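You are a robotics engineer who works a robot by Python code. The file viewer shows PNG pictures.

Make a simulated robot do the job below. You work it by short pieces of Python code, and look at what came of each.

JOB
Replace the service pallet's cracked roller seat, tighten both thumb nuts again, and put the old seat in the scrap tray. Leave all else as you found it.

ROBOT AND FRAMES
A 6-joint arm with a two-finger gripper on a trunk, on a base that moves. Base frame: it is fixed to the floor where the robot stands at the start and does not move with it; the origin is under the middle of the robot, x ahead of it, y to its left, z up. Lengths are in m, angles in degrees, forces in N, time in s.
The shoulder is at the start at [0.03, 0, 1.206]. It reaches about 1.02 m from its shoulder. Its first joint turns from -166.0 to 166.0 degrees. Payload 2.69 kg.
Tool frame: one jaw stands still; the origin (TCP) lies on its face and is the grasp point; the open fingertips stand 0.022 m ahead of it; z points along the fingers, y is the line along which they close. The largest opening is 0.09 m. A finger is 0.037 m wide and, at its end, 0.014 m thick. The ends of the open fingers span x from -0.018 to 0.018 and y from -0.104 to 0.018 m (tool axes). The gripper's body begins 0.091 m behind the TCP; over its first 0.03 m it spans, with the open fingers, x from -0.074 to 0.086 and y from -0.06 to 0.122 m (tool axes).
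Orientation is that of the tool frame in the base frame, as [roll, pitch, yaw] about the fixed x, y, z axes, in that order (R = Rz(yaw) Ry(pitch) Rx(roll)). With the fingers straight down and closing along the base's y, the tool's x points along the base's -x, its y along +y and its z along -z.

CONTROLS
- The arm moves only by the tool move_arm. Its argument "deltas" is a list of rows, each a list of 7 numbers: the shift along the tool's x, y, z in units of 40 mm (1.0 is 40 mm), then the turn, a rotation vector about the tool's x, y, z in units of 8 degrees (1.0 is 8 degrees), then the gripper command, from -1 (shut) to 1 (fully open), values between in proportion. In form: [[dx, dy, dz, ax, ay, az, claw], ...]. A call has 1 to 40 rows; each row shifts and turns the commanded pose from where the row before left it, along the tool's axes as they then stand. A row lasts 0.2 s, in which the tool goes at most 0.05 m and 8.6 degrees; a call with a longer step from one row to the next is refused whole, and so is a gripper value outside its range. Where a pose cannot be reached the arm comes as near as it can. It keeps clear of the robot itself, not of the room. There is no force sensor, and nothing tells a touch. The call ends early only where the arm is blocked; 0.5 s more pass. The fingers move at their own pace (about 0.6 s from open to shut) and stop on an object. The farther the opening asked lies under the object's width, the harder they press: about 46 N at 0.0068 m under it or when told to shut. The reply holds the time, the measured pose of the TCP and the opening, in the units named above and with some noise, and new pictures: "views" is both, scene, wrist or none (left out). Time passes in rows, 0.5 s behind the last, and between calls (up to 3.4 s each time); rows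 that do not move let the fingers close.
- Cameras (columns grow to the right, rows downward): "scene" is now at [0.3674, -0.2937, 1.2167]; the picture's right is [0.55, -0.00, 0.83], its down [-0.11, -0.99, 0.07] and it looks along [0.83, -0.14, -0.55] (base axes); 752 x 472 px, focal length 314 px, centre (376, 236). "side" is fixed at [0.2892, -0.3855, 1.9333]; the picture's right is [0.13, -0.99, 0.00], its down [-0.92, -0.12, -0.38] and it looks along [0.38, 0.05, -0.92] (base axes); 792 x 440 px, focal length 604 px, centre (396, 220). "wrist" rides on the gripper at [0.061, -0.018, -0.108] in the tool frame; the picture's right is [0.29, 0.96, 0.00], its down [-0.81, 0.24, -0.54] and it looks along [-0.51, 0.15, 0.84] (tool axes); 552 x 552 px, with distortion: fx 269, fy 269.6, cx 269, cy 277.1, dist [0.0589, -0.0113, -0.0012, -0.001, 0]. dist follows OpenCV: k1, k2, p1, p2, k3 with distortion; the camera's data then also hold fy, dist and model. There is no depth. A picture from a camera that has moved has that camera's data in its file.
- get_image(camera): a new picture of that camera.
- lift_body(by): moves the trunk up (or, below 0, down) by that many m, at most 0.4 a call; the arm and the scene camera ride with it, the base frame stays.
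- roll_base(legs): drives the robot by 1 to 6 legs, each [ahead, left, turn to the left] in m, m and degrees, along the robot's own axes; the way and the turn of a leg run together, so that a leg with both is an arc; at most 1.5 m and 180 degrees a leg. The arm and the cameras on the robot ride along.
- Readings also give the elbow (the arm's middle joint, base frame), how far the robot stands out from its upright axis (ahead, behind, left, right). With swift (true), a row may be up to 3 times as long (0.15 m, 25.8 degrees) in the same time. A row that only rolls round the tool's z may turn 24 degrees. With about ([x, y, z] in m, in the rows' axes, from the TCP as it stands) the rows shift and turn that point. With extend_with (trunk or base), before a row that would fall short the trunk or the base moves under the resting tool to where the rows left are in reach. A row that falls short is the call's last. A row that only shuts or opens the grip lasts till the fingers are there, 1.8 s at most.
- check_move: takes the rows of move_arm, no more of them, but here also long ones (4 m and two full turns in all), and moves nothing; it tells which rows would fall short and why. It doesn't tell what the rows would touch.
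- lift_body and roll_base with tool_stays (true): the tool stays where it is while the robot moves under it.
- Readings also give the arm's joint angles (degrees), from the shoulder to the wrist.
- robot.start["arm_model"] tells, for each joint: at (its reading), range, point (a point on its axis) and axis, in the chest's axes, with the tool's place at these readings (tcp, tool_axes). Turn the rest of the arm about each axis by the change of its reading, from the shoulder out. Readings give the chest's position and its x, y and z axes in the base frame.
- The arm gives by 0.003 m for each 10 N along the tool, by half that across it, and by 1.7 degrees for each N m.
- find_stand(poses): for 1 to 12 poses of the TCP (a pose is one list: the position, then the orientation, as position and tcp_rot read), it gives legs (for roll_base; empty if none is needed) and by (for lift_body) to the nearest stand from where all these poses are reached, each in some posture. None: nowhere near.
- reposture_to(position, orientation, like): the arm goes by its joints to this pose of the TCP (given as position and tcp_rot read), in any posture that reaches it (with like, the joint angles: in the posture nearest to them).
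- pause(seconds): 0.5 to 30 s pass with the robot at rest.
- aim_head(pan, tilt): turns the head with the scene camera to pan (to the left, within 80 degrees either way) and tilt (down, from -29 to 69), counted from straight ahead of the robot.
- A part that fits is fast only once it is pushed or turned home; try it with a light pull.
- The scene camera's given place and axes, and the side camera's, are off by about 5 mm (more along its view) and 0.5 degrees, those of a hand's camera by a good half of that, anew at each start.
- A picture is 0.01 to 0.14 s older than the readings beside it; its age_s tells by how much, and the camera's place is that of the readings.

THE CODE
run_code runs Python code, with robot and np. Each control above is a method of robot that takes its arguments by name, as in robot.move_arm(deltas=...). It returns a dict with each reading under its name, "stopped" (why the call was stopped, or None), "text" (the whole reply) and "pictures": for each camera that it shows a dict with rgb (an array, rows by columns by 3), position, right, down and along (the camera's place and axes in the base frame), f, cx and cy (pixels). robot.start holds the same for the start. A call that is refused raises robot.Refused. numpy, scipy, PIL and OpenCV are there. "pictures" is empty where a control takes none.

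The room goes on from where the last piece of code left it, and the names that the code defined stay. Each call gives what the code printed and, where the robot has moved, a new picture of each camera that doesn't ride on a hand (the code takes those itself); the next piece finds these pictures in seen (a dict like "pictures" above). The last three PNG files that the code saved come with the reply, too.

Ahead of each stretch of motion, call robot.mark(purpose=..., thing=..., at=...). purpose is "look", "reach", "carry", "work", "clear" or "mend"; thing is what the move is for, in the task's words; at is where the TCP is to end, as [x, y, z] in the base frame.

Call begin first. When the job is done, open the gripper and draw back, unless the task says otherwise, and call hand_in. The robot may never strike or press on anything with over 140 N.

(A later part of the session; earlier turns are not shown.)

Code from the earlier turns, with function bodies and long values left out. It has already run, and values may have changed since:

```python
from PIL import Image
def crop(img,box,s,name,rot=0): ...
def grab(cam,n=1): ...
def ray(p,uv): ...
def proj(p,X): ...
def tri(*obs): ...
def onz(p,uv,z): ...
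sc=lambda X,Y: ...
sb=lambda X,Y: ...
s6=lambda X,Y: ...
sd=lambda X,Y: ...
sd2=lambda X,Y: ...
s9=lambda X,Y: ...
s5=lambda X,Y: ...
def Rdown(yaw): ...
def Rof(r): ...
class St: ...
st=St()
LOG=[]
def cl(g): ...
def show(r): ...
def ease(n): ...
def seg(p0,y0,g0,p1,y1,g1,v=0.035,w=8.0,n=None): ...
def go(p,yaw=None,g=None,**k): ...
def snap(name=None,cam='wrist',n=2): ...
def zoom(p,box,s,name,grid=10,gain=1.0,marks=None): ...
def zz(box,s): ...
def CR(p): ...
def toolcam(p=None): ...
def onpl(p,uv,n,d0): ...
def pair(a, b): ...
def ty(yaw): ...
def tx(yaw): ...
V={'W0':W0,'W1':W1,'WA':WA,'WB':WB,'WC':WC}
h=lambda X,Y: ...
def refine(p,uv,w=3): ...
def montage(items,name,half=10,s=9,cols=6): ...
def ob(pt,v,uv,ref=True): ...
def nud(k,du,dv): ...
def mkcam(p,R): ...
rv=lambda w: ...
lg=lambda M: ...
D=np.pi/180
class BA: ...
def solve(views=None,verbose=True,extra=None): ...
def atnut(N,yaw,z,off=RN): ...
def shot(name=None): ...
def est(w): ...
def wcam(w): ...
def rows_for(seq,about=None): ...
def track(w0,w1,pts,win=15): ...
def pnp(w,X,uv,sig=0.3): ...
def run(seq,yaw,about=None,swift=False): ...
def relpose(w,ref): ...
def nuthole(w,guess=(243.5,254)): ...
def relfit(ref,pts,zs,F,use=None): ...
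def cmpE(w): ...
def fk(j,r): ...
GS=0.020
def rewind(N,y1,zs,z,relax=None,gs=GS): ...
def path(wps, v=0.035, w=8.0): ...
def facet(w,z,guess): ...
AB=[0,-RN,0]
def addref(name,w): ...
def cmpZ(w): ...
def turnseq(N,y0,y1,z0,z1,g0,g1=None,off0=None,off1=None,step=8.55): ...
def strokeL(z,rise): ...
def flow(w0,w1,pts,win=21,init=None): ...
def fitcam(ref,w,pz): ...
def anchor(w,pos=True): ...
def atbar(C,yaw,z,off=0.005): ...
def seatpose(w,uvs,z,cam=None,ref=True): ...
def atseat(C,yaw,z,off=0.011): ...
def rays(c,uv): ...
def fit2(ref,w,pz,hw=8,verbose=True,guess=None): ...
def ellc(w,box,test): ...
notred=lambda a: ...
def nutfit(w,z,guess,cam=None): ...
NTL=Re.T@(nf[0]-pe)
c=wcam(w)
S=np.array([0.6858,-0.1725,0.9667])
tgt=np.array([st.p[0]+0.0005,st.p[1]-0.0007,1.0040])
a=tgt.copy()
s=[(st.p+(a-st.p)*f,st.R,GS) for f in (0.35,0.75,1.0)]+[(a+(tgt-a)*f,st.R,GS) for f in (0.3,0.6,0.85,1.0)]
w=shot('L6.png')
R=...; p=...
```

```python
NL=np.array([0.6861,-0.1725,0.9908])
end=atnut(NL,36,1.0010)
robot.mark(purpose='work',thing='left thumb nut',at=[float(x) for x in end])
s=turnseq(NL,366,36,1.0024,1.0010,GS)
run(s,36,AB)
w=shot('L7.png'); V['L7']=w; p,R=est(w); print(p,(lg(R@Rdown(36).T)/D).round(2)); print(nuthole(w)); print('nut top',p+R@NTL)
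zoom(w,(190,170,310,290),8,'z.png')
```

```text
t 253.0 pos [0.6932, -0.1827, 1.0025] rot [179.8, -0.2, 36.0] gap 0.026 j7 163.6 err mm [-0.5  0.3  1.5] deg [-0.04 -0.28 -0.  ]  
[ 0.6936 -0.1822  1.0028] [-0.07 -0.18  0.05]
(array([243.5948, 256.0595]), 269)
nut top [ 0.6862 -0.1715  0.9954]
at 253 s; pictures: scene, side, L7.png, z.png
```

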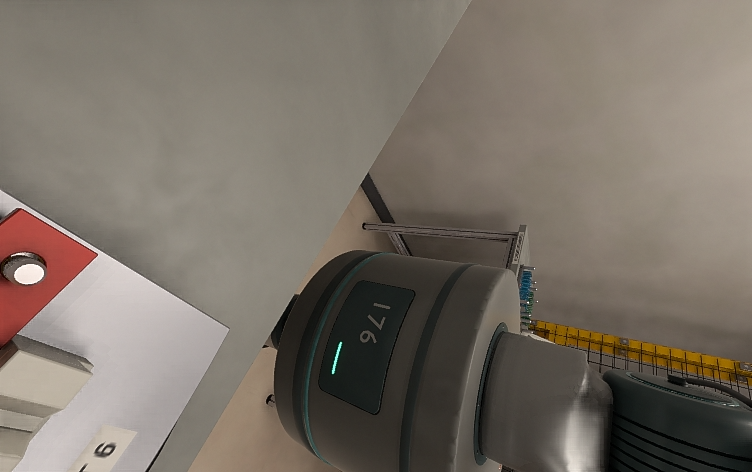

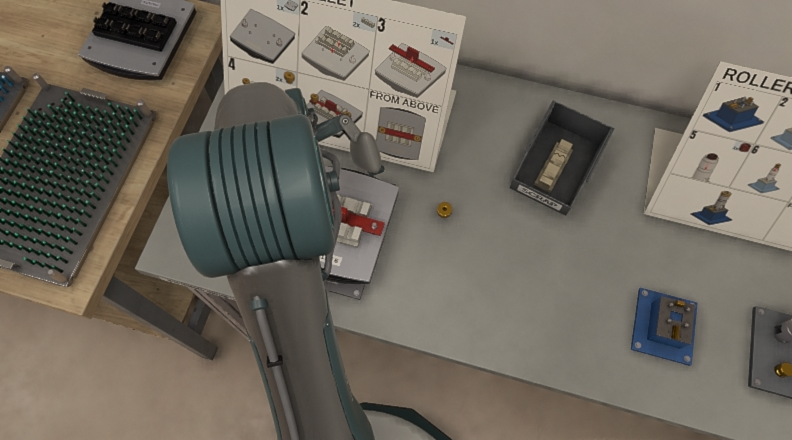

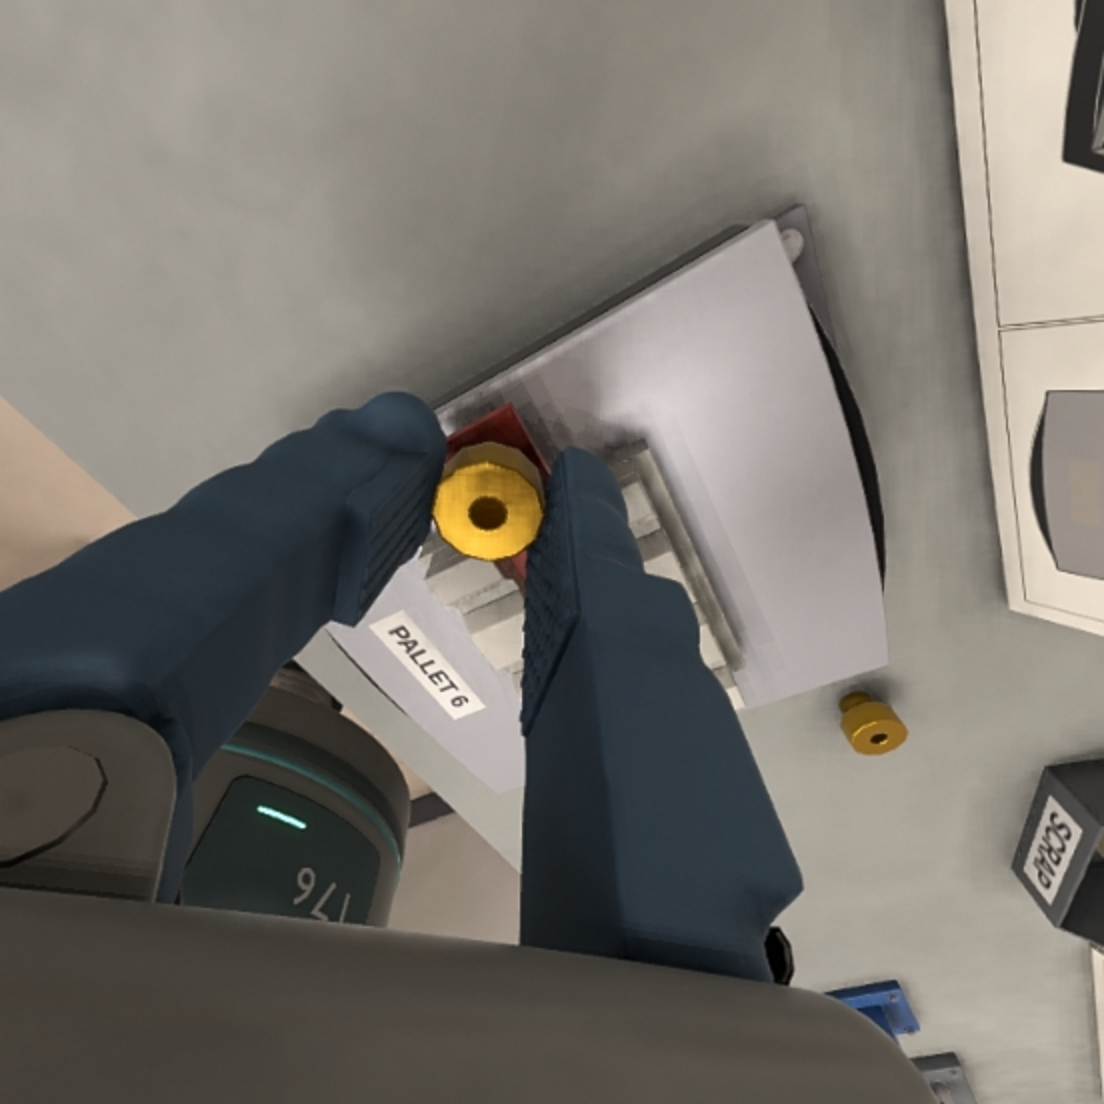

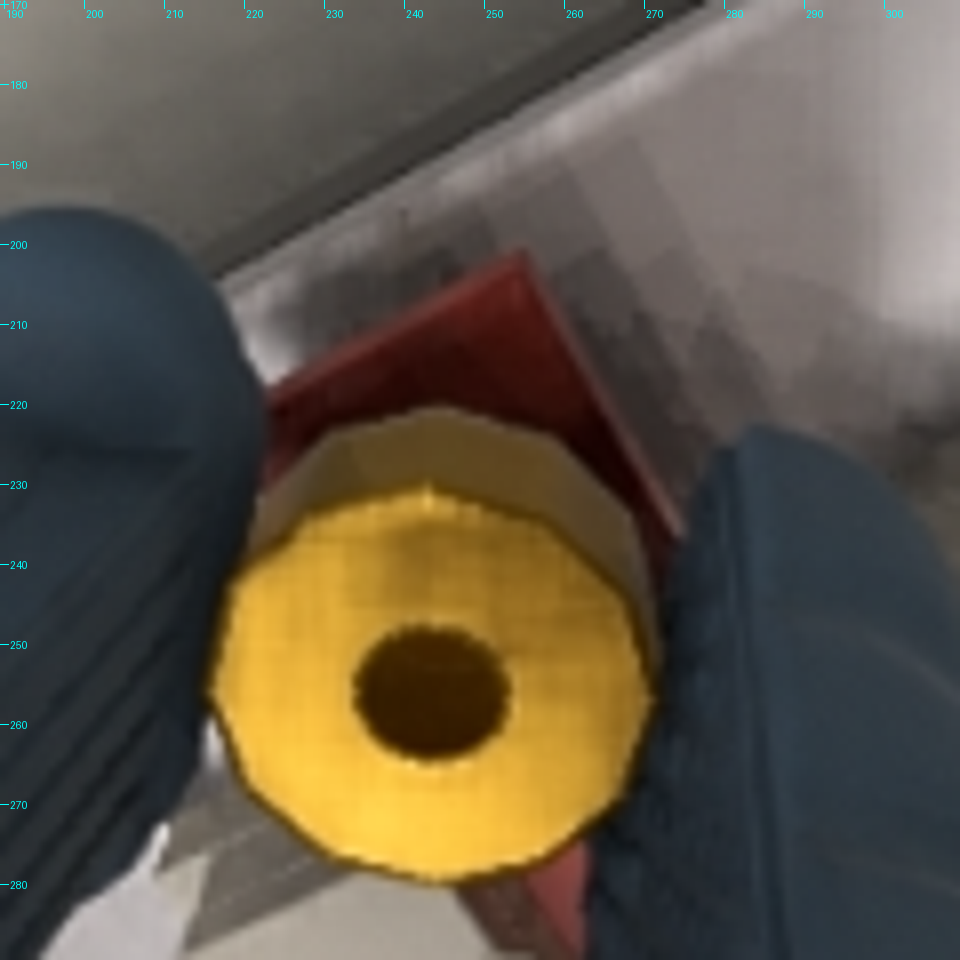

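```python
def nutz(w):
    # nut top centre from the hole pixel, assuming that it lies on the fingers' mid-line
    c=wcam(w); p,R=est(w); u=nuthole(w)[0]; o,d=ray(c,u); ot,dt=R.T@(o-p),R.T@d
    t=(0.0004-ot[0])/dt[0]; X=ot+t*dt
    return X,p+R@X
def chk(name):
    w=shot(name+'.png'); V[name]=w; p,R=est(w); print(name,'est',p,'-cmd',((p-st.p)*1000).round(1),(lg(R@st.R.T)/D).round(2),'hole',nuthole(w)[0].round(2),'nut(tool,world)',*nutz(w)); return w
print(nutz(V['L7']))
robot.mark(purpose='work',thing='left thumb nut',at=[float(x) for x in atnut(NL,366,1.0030)])
r=rewind(NL,366,1.0032,1.0030)
w=chk('L8'); hz=cmpZ(w)
print(nutfit(w,0.9954,nuthole(w)[0]))
zoom(w,(190,170,310,290),8,'z.png')
```

```text
(array([ 0.0004, -0.013 ,  0.0079]), array([ 0.6863, -0.1715,  0.9949]))
t 259.5 pos [0.6865, -0.1851, 1.0056] rot [179.7, -0.1, 6.3] gap 0.026 j7 -166.2 err mm [-1.   0.3  2.6] deg [-0.29 -0.13  0.3 ]  
L8 est [ 0.6867 -0.1852  1.0055] -cmd [-0.8  0.3  2.5] [-0.25 -0.13  0.28] hole [243.78 253.73] nut(tool,world) [ 0.0004 -0.0131  0.0103] [ 0.6857 -0.1722  0.9952]
3 d mm [-1.73  0.85  0.39] +- [1.16 0.93 2.53] deg [-0.62 -1.51  0.78] +- [0.53 0.78 0.13] rms 0.0
14 d mm [-0.04  0.16  3.45] +- [0.1  0.06 0.15] deg [-0.14 -0.5   0.76] +- [0.07 0.1  0.03] rms 0.4
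est [ 0.6867 -0.1852  1.0055] est-cmd [-0.7891  0.2766  2.478 ] [-0.2464 -0.1258  0.2826] hole [243.7823 253.7339]
nut height over first stroke end, mm 2.119989148509527
(array([ 0.6856, -0.1723,  0.9954]), np.float64(5.3), np.float64(0.01315), array([243.93, 254.15]))
at 259 s; pictures: scene, side, L8.png, z.png
```

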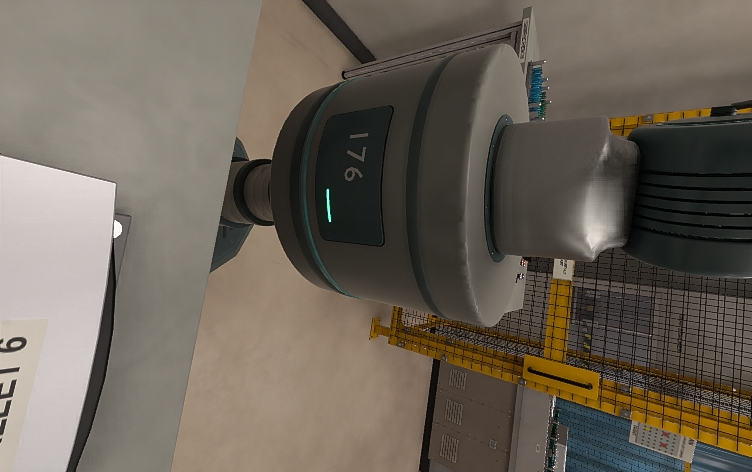

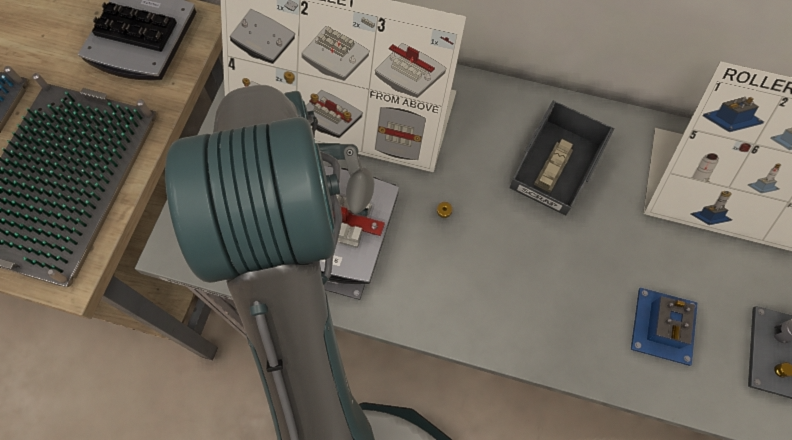

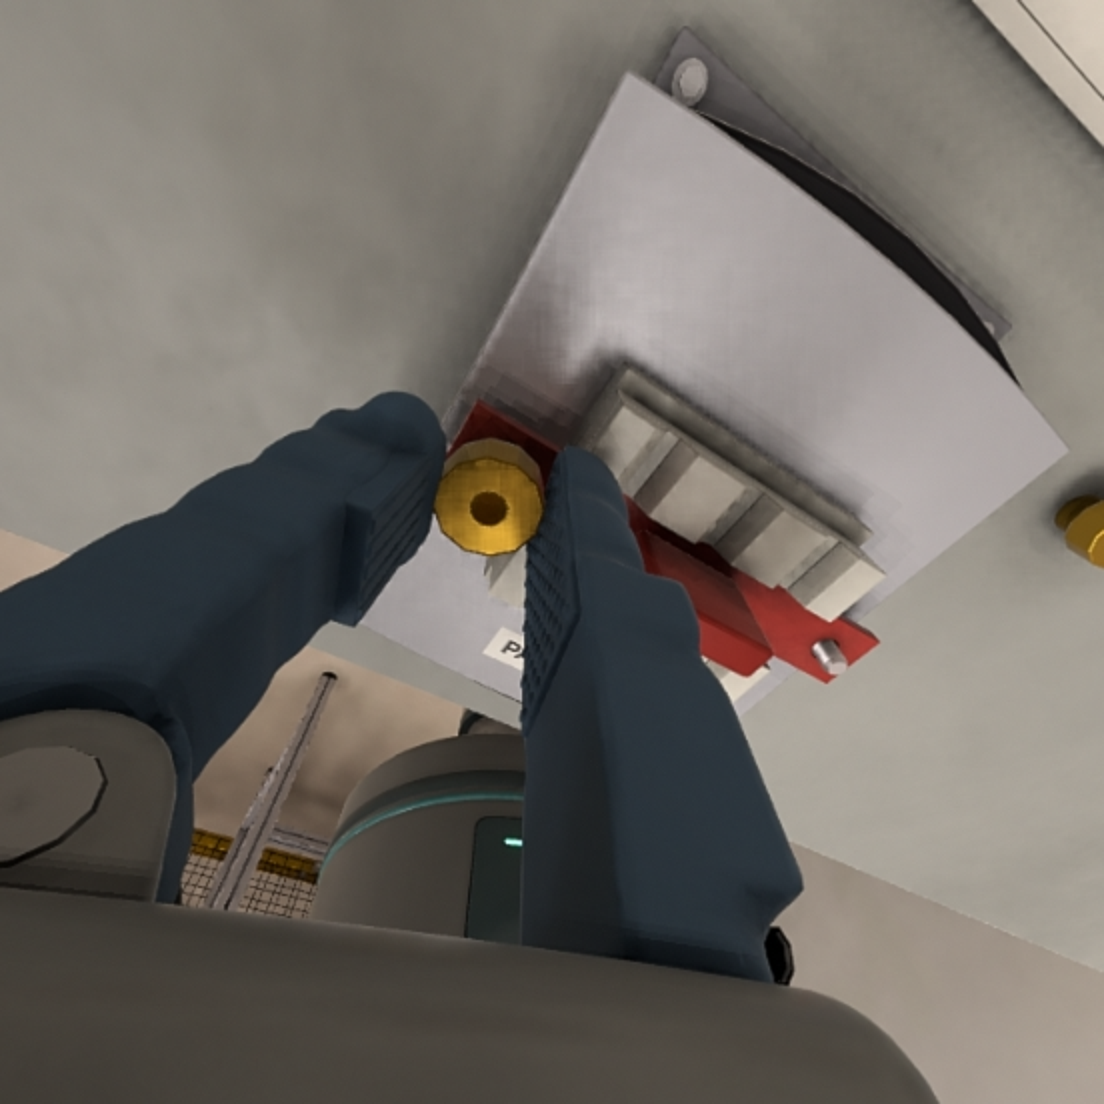

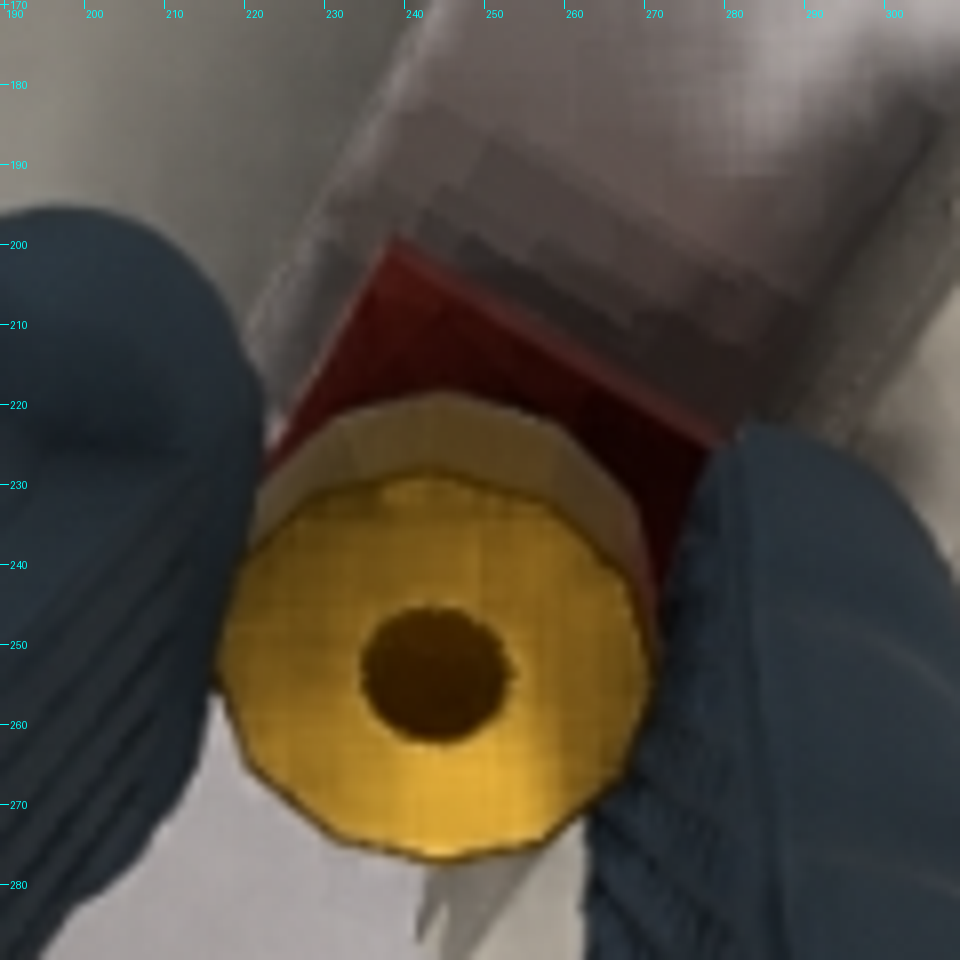

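```python
st.p[2]=1.0053
NL=np.array([0.6861,-0.1725,0.9908])
robot.mark(purpose='work',thing='left thumb nut',at=[float(x) for x in atnut(NL,36,1.0035)])
run(turnseq(NL,366,36,1.0050,1.0035,GS),36,AB)
w=chk('L9')
```

```text
t 268.2 pos [0.6923, -0.1838, 1.0043] rot [179.9, -0.3, 36.0] gap 0.026 j7 163.5 err mm [-1.4 -0.8  0.8] deg [ 0.1 -0.3 -0. ]  
L9 est [ 0.6933 -0.1836  1.0045] -cmd [-0.5 -0.6  1. ] [ 0.04 -0.26  0.04] hole [243.82 253.79] nut(tool,world) [ 0.0004 -0.013   0.0102] [ 0.6859 -0.1728  0.9942]
at 268 s; pictures: scene, side, L9.png
```

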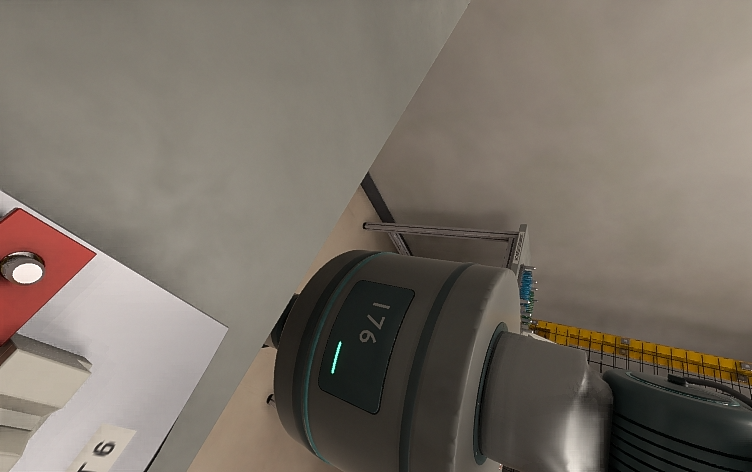

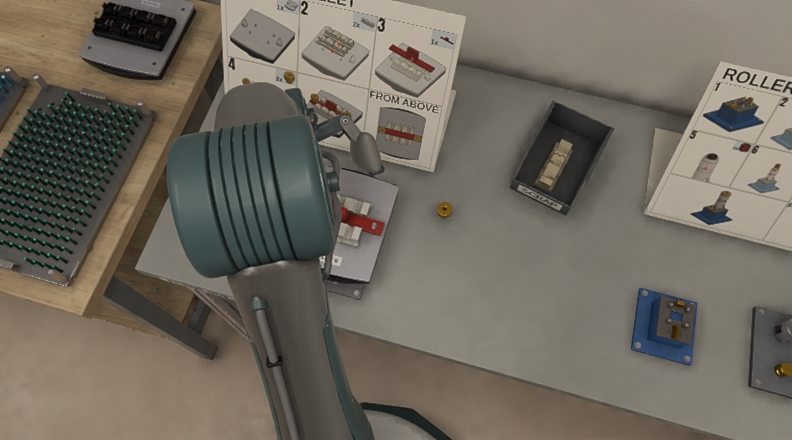

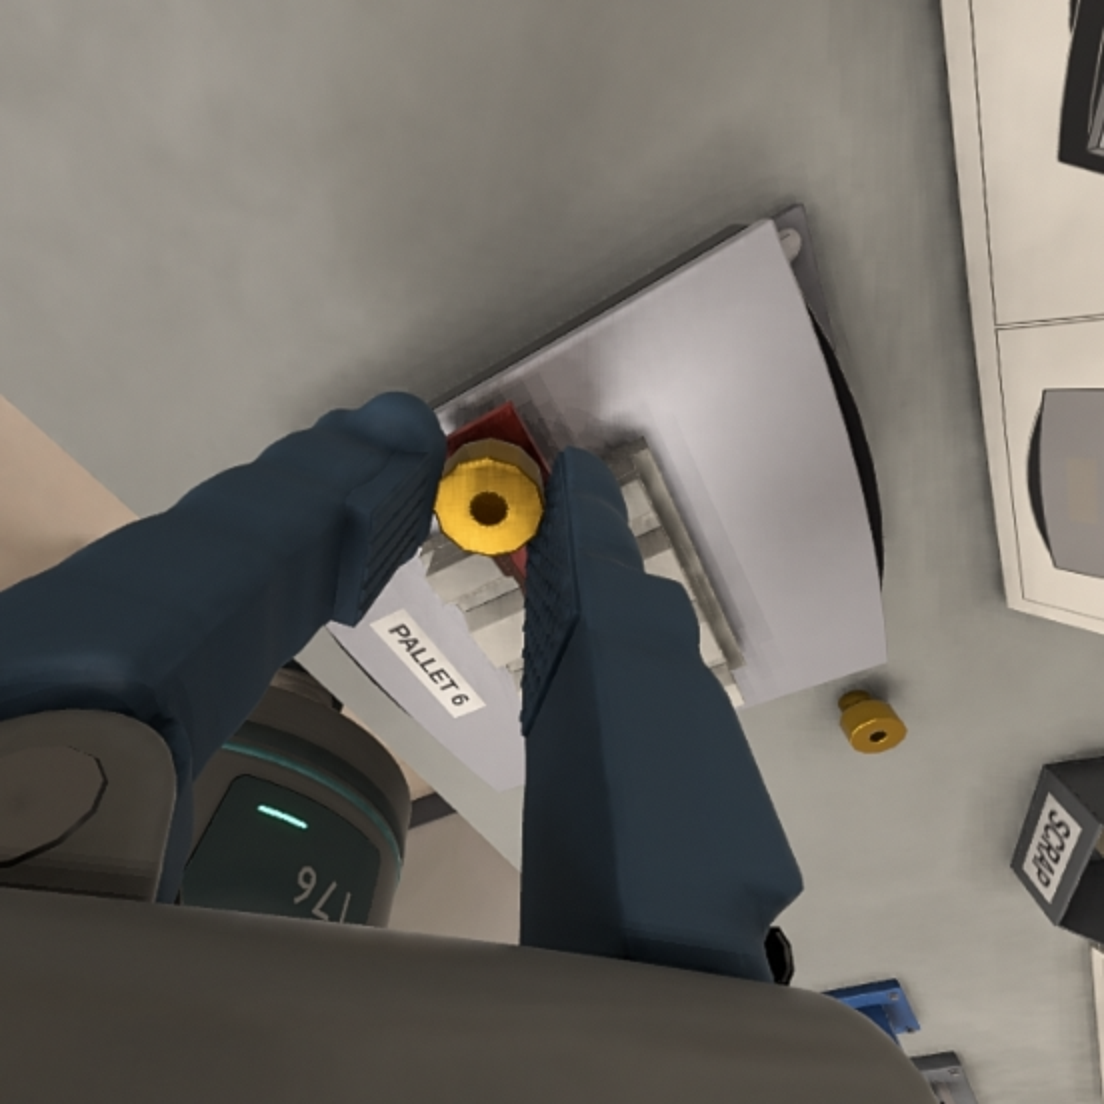

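```python
st.p[2]=1.0043
robot.mark(purpose='work',thing='left thumb nut',at=[float(x) for x in atnut(NL,366,1.0017)])
r=rewind(NL,366,1.0020,1.0017)
w=chk('L10'); hz=cmpZ(w)
print(nutfit(w,0.9940,nuthole(w)[0]))
```

```text
t 274.8 pos [0.6873, -0.1848, 1.0032] rot [179.8, 0.0, 6.3] gap 0.026 j7 -166.5 err mm [-0.2  0.6  1.5] deg [-0.2  -0.02  0.3 ]  
L10 est [ 0.6875 -0.1848  1.0033] -cmd [0.1 0.6 1.6] [-0.16 -0.06  0.3 ] hole [243.22 256.18] nut(tool,world) [ 0.0004 -0.0132  0.0076] [ 0.6865 -0.1717  0.9956]
3 d mm [-1.27  0.82 -1.74] +- [1.12 0.9  2.49] deg [-0.44 -1.57  0.83] +- [0.52 0.78 0.13] rms 0.0
14 d mm [0.58 0.33 0.81] +- [0.08 0.06 0.13] deg [-0.13 -0.58  0.79] +- [0.06 0.08 0.03] rms 0.38
est [ 0.6875 -0.1848  1.0033] est-cmd [0.0614 0.6212 1.5817] [-0.165  -0.0603  0.2987] hole [243.216 256.184]
nut height over first stroke end, mm 0.9145774562075992
(array([ 0.6854, -0.1721,  0.994 ]), np.float64(5.9), np.float64(0.01324), array([243.43, 256.74]))
at 275 s; pictures: scene, side, L10.png
```

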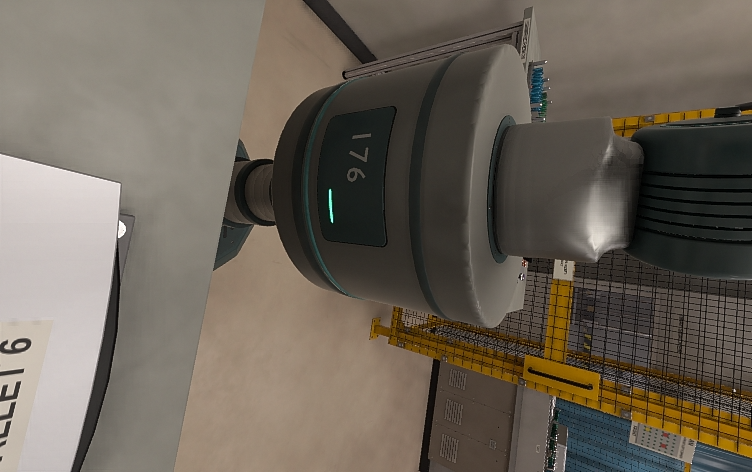

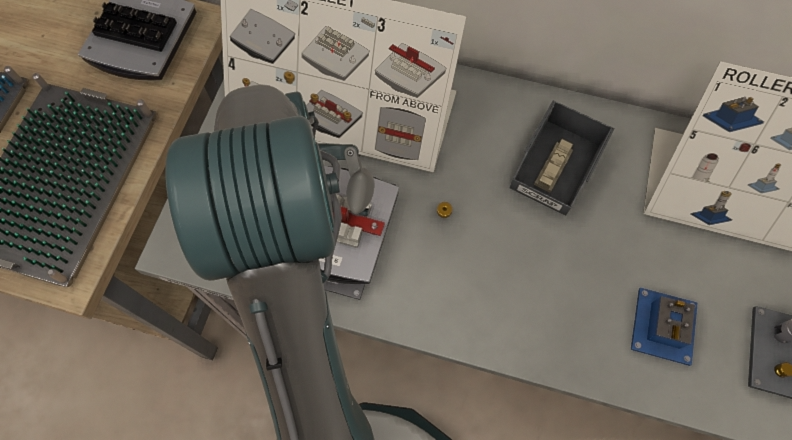

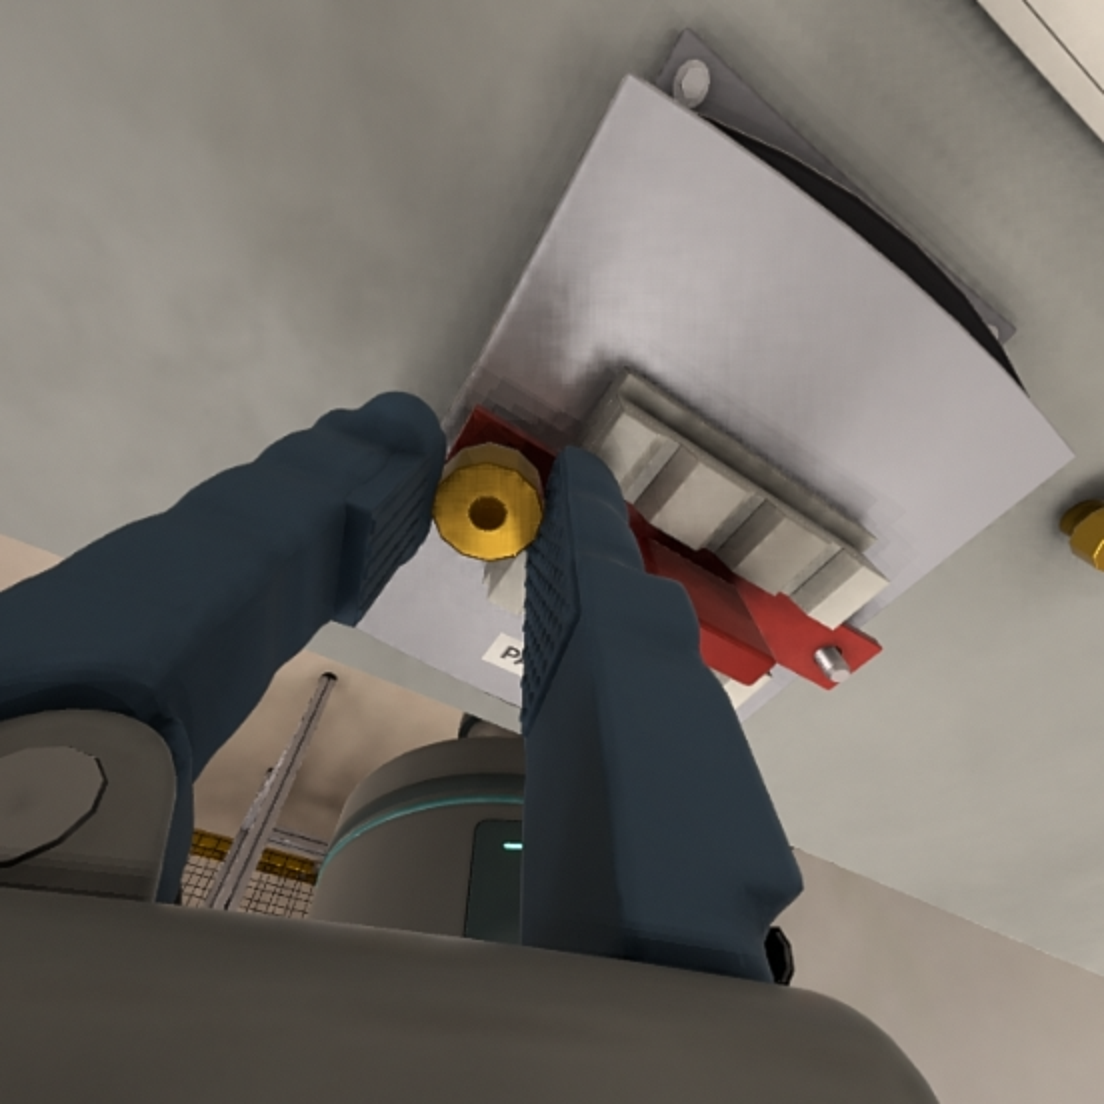

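```python
st.p[2]=1.0027
robot.mark(purpose='work',thing='left thumb nut',at=[float(x) for x in atnut(NL,36,1.0012)])
run(turnseq(NL,366,36,1.0026,1.0012,GS),36,AB)
w=chk('L11')
```

```text
t 283.2 pos [0.6933, -0.1819, 1.0013] rot [179.9, -0.2, 36.1] gap 0.026 j7 163.4 err mm [-0.4  1.1  0.1] deg [ 0.04 -0.22  0.1 ]  
L11 est [ 0.6936 -0.1825  1.0016] -cmd [-0.1  0.5  0.4] [-0.01 -0.15 -0.  ] hole [243.3  255.97] nut(tool,world) [ 0.0004 -0.0131  0.0079] [ 0.6863 -0.1717  0.9937]
at 283 s; pictures: scene, side, L11.png
```

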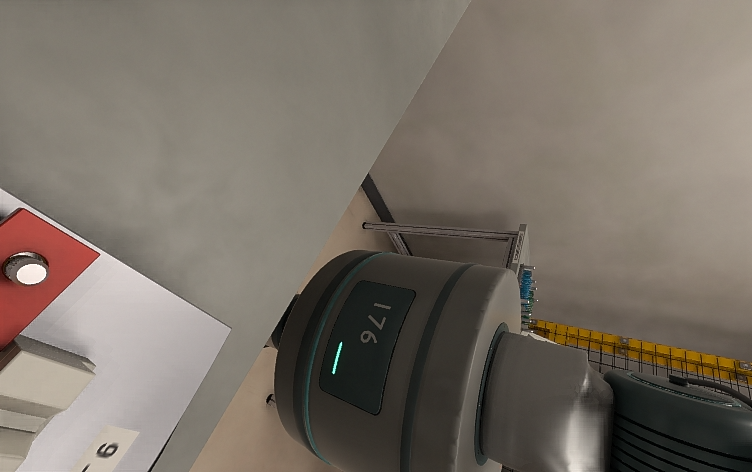

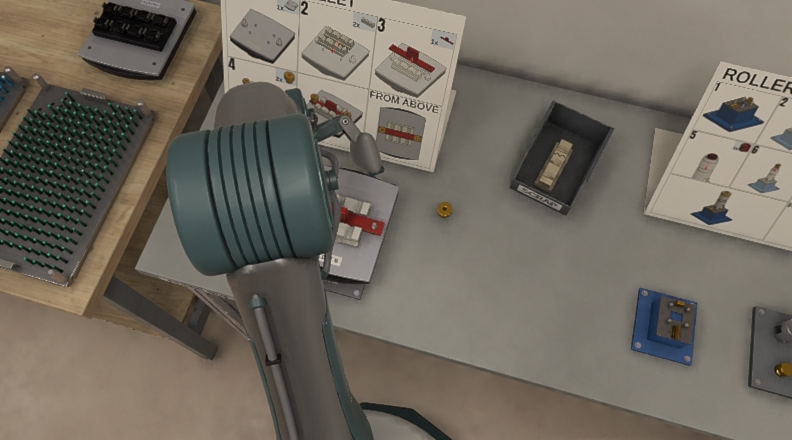

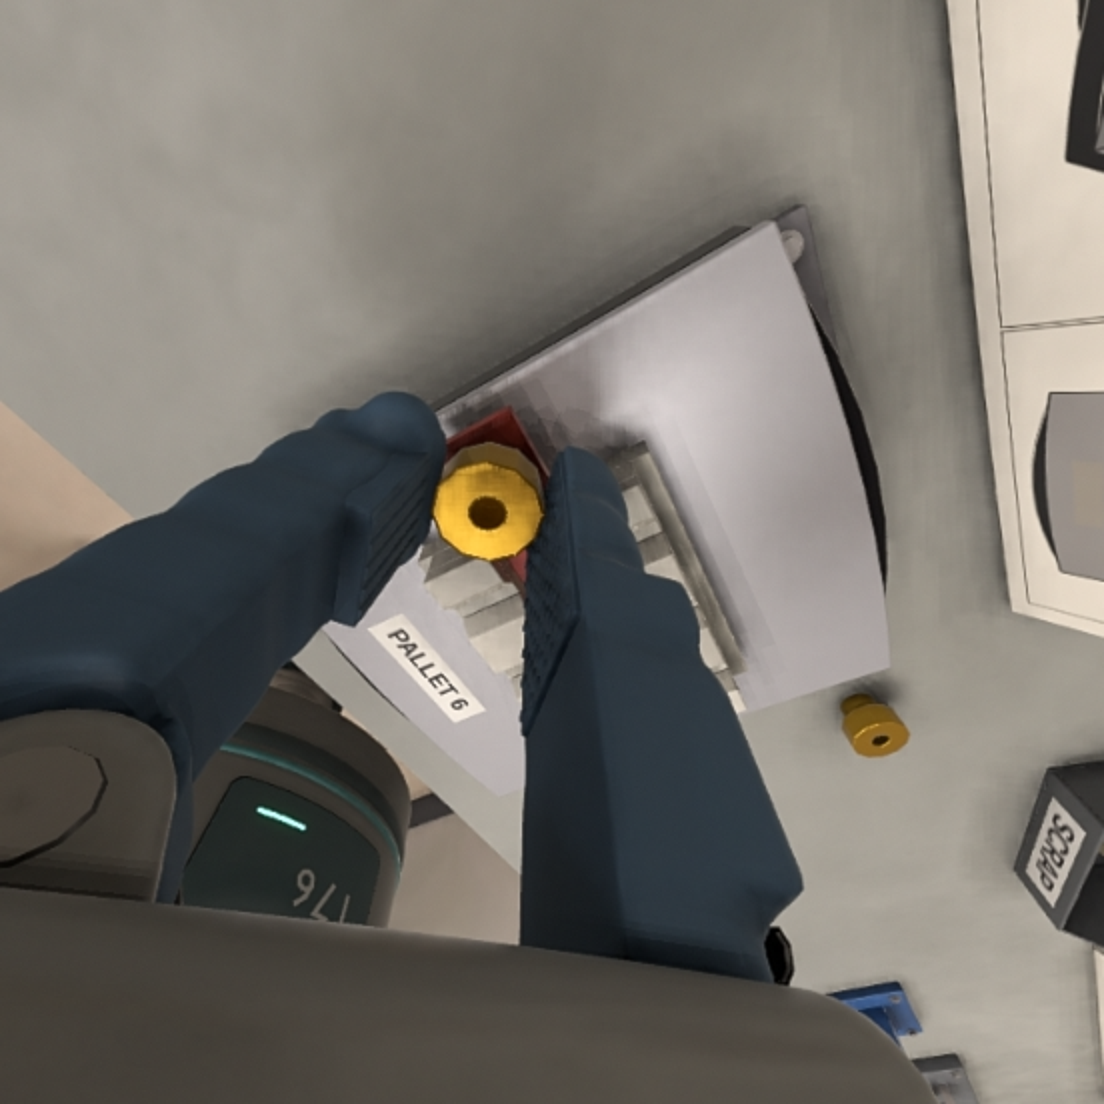

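```python
st.p[2]=1.0015
robot.mark(purpose='work',thing='left thumb nut',at=[float(x) for x in atnut(NL,366,1.0006)])
r=rewind(NL,366,1.0012,1.0006)
w=chk('L12'); hz=cmpZ(w)
print(nutfit(w,0.9926,nuthole(w)[0]))
```

```text
t 289.4 pos [0.6871, -0.1841, 1.0012] rot [179.8, -0.2, 6.3] gap 0.026 j7 -166.5 err mm [-0.4  1.3  0.6] deg [-0.18 -0.22  0.3 ]  
L12 est [ 0.6872 -0.1845  1.0014] -cmd [-0.2  0.9  0.8] [-0.18 -0.1   0.34] hole [243.51 255.4 ] nut(tool,world) [ 0.0004 -0.0131  0.0085] [ 0.6862 -0.1715  0.9928]
3 d mm [-0.78  0.42 -2.07] +- [1.11 0.88 2.47] deg [-0.3  -0.8   0.89] +- [0.52 0.77 0.13] rms 0.0
14 d mm [-0.25  0.19 -0.89] +- [0.08 0.06 0.12] deg [-0.19 -0.63  0.82] +- [0.06 0.08 0.03] rms 0.4
est [ 0.6872 -0.1845  1.0014] est-cmd [-0.2266  0.8984  0.7542] [-0.1819 -0.0982  0.3417] hole [243.5142 255.4008]
nut height over first stroke end, mm -0.09214710080351907
(array([ 0.6859, -0.1717,  0.9926]), np.float64(6.0), np.float64(0.01323), array([243.7 , 255.78]))
at 289 s; pictures: scene, side, L12.png
```

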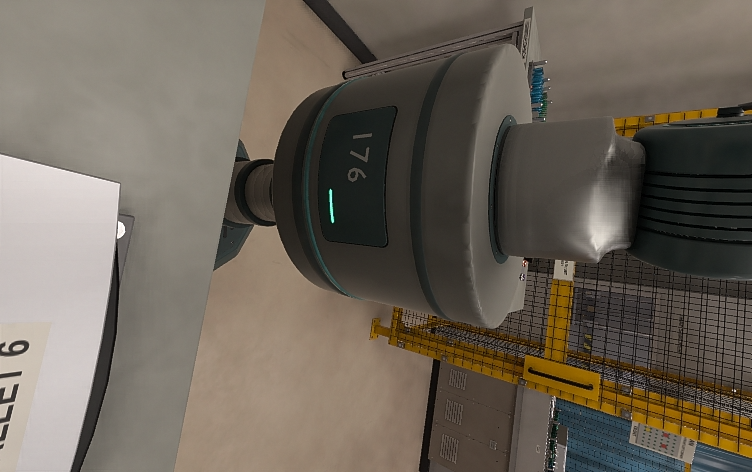

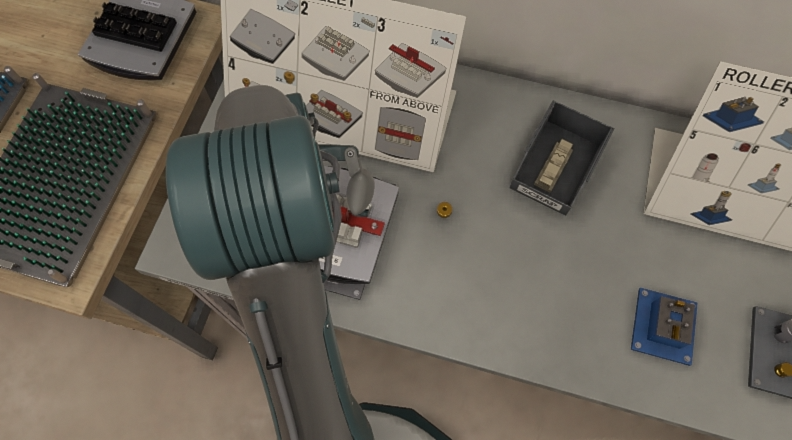

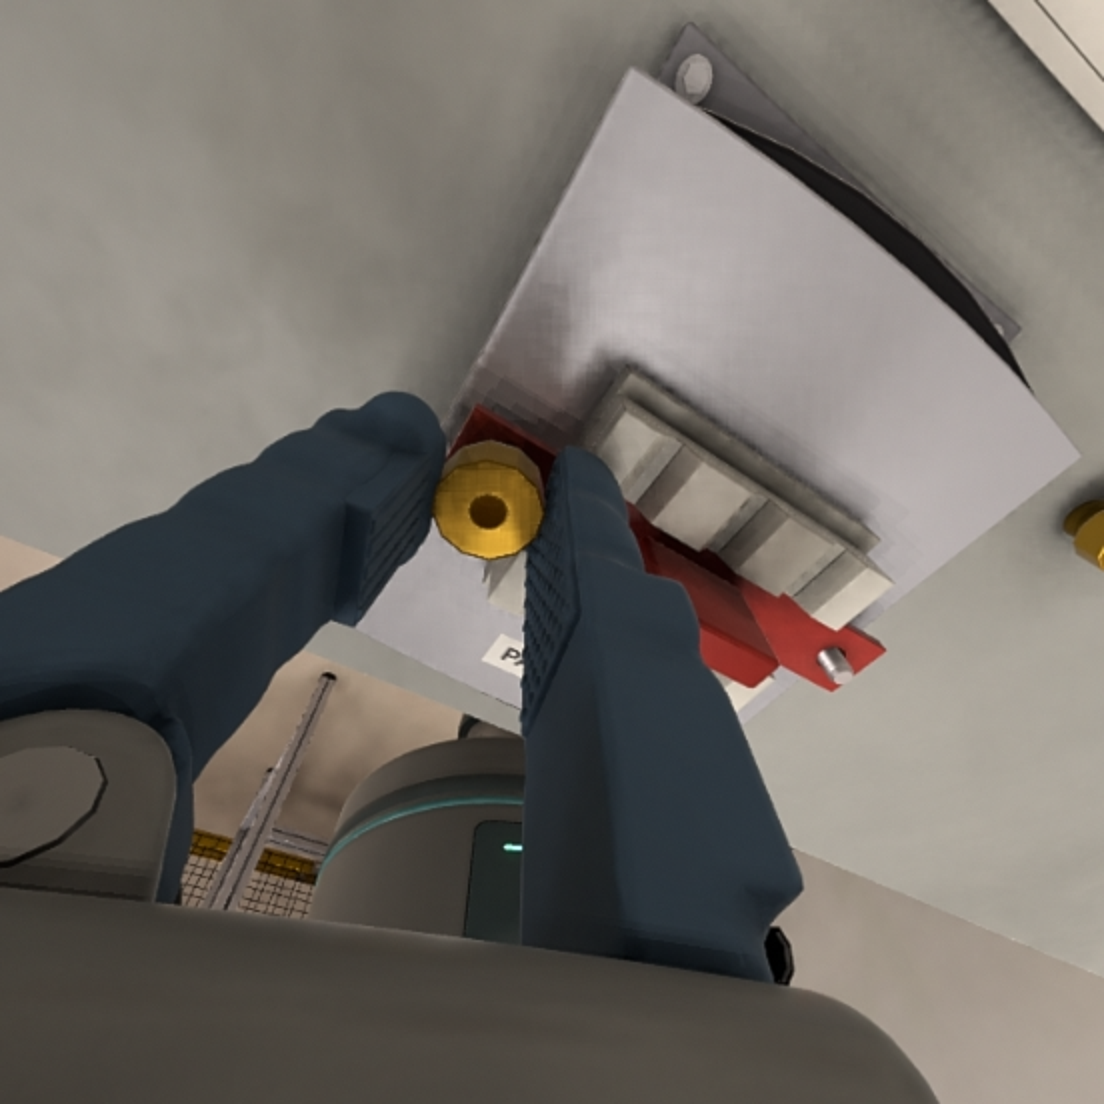

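```python
def feel(name,zt):
    w=shot(name+'.png'); V[name]=w; p,R=est(w); lag=(lg(R@st.R.T)/D)[2]; yaw=np.degrees(np.arctan2(R[1,0],R[0,0]))
    C,a,rad,px=nutfit(w,zt,nuthole(w)[0]); slip=(a-yaw+15)%30-15
    print(name,'cmd yaw',st.yaw,'lag',round(lag,2),'slip',round(slip,1),'gap',w['r']['finger_gap'],'est',p,'hole',nuthole(w)[0].round(2),'nut',C)
    return w,lag,slip
def snug(N,y1,z1,first,stepdeg=24,tag='T',zt=0.9912,lag0=0.0):
    y0,z0=st.yaw,st.p[2]; zf=lambda y:z0+(z1-z0)*(y0-y)/(y0-y1)
    y=y0-first; k=0
    while True:
        run(turnseq(N,st.yaw,y,zf(st.yaw),zf(y),GS),y,AB)
        w,lag,slip=feel(tag+str(k),zt); k+=1
        if lag-lag0>0.55 or abs(slip)>3.5 or w['r']['finger_gap']>0.0265 or w['r']['finger_gap']<0.024: print('resistance'); return w
        if y<=y1: print('stroke end'); return w
        y=y-stepdeg if y-stepdeg>y1+10 else y1
st.p[2]=1.0012
robot.mark(purpose='work',thing='left thumb nut',at=[float(x) for x in atnut(NL,36,1.0000)])
w=snug(NL,36,1.0000,170,stepdeg=40,tag='TA',lag0=0.1)
```

```text
t 294.0 pos [0.6827, -0.1605, 1.0005] rot [179.8, -0.1, -163.8] gap 0.026 j7 5.5 err mm [ 0.2 -0.5 -0.1] deg [0.16 0.15 0.2 ]  
TA0 cmd yaw 196 lag 0.24 slip -0.2 gap 0.026 est [ 0.6827 -0.1603  1.0004] hole [244.   255.71] nut [ 0.6862 -0.1725  0.9912]
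t 296.2 pos [0.6925, -0.1599, 1.0014] rot [179.6, -0.2, 156.0] gap 0.026 j7 45.3 err mm [1.1 0.7 1. ] deg [ 0.45  0.02 -0.  ]  
TA1 cmd yaw 156 lag -0.07 slip -0.5 gap 0.026 est [ 0.692  -0.1605  1.0007] hole [243.97 255.68] nut [ 0.6869 -0.1722  0.9912]
t 297.9 pos [0.6987, -0.1673, 0.9993] rot [179.7, -0.3, 116.3] gap 0.026 j7 84.1 err mm [ 0.9 -0.5 -1. ] deg [ 0.4  -0.14  0.3 ]  
TA2 cmd yaw 116 lag 0.33 slip -0.5 gap 0.026 est [ 0.698  -0.1668  1.0001] hole [243.9  255.35] nut [ 0.6864 -0.1722  0.9912]
t 299.5 pos [0.698, -0.1756, 1.0007] rot [179.7, -0.3, 76.5] gap 0.026 j7 123.4 err mm [-0.7  0.   0.6] deg [ 0.22 -0.36  0.5 ]  
TA3 cmd yaw 76 lag 0.49 slip 0.0 gap 0.026 est [ 0.6984 -0.1756  1.0003] hole [243.71 255.39] nut [ 0.6859 -0.1725  0.9912]
t 301.3 pos [0.6944, -0.1822, 1.0005] rot [179.8, -0.2, 36.3] gap 0.026 j7 163.5 err mm [0.7 0.8 0.5] deg [-0.04 -0.28  0.3 ]  
TA4 cmd yaw 36 lag 0.23 slip 1.2 gap 0.026 est [ 0.6945 -0.1825  1.0004] hole [243.34 256.35] nut [ 0.6863 -0.1726  0.9912]
stroke end
at 301 s; pictures: scene, side, TA2.png, TA3.png, TA4.png
```

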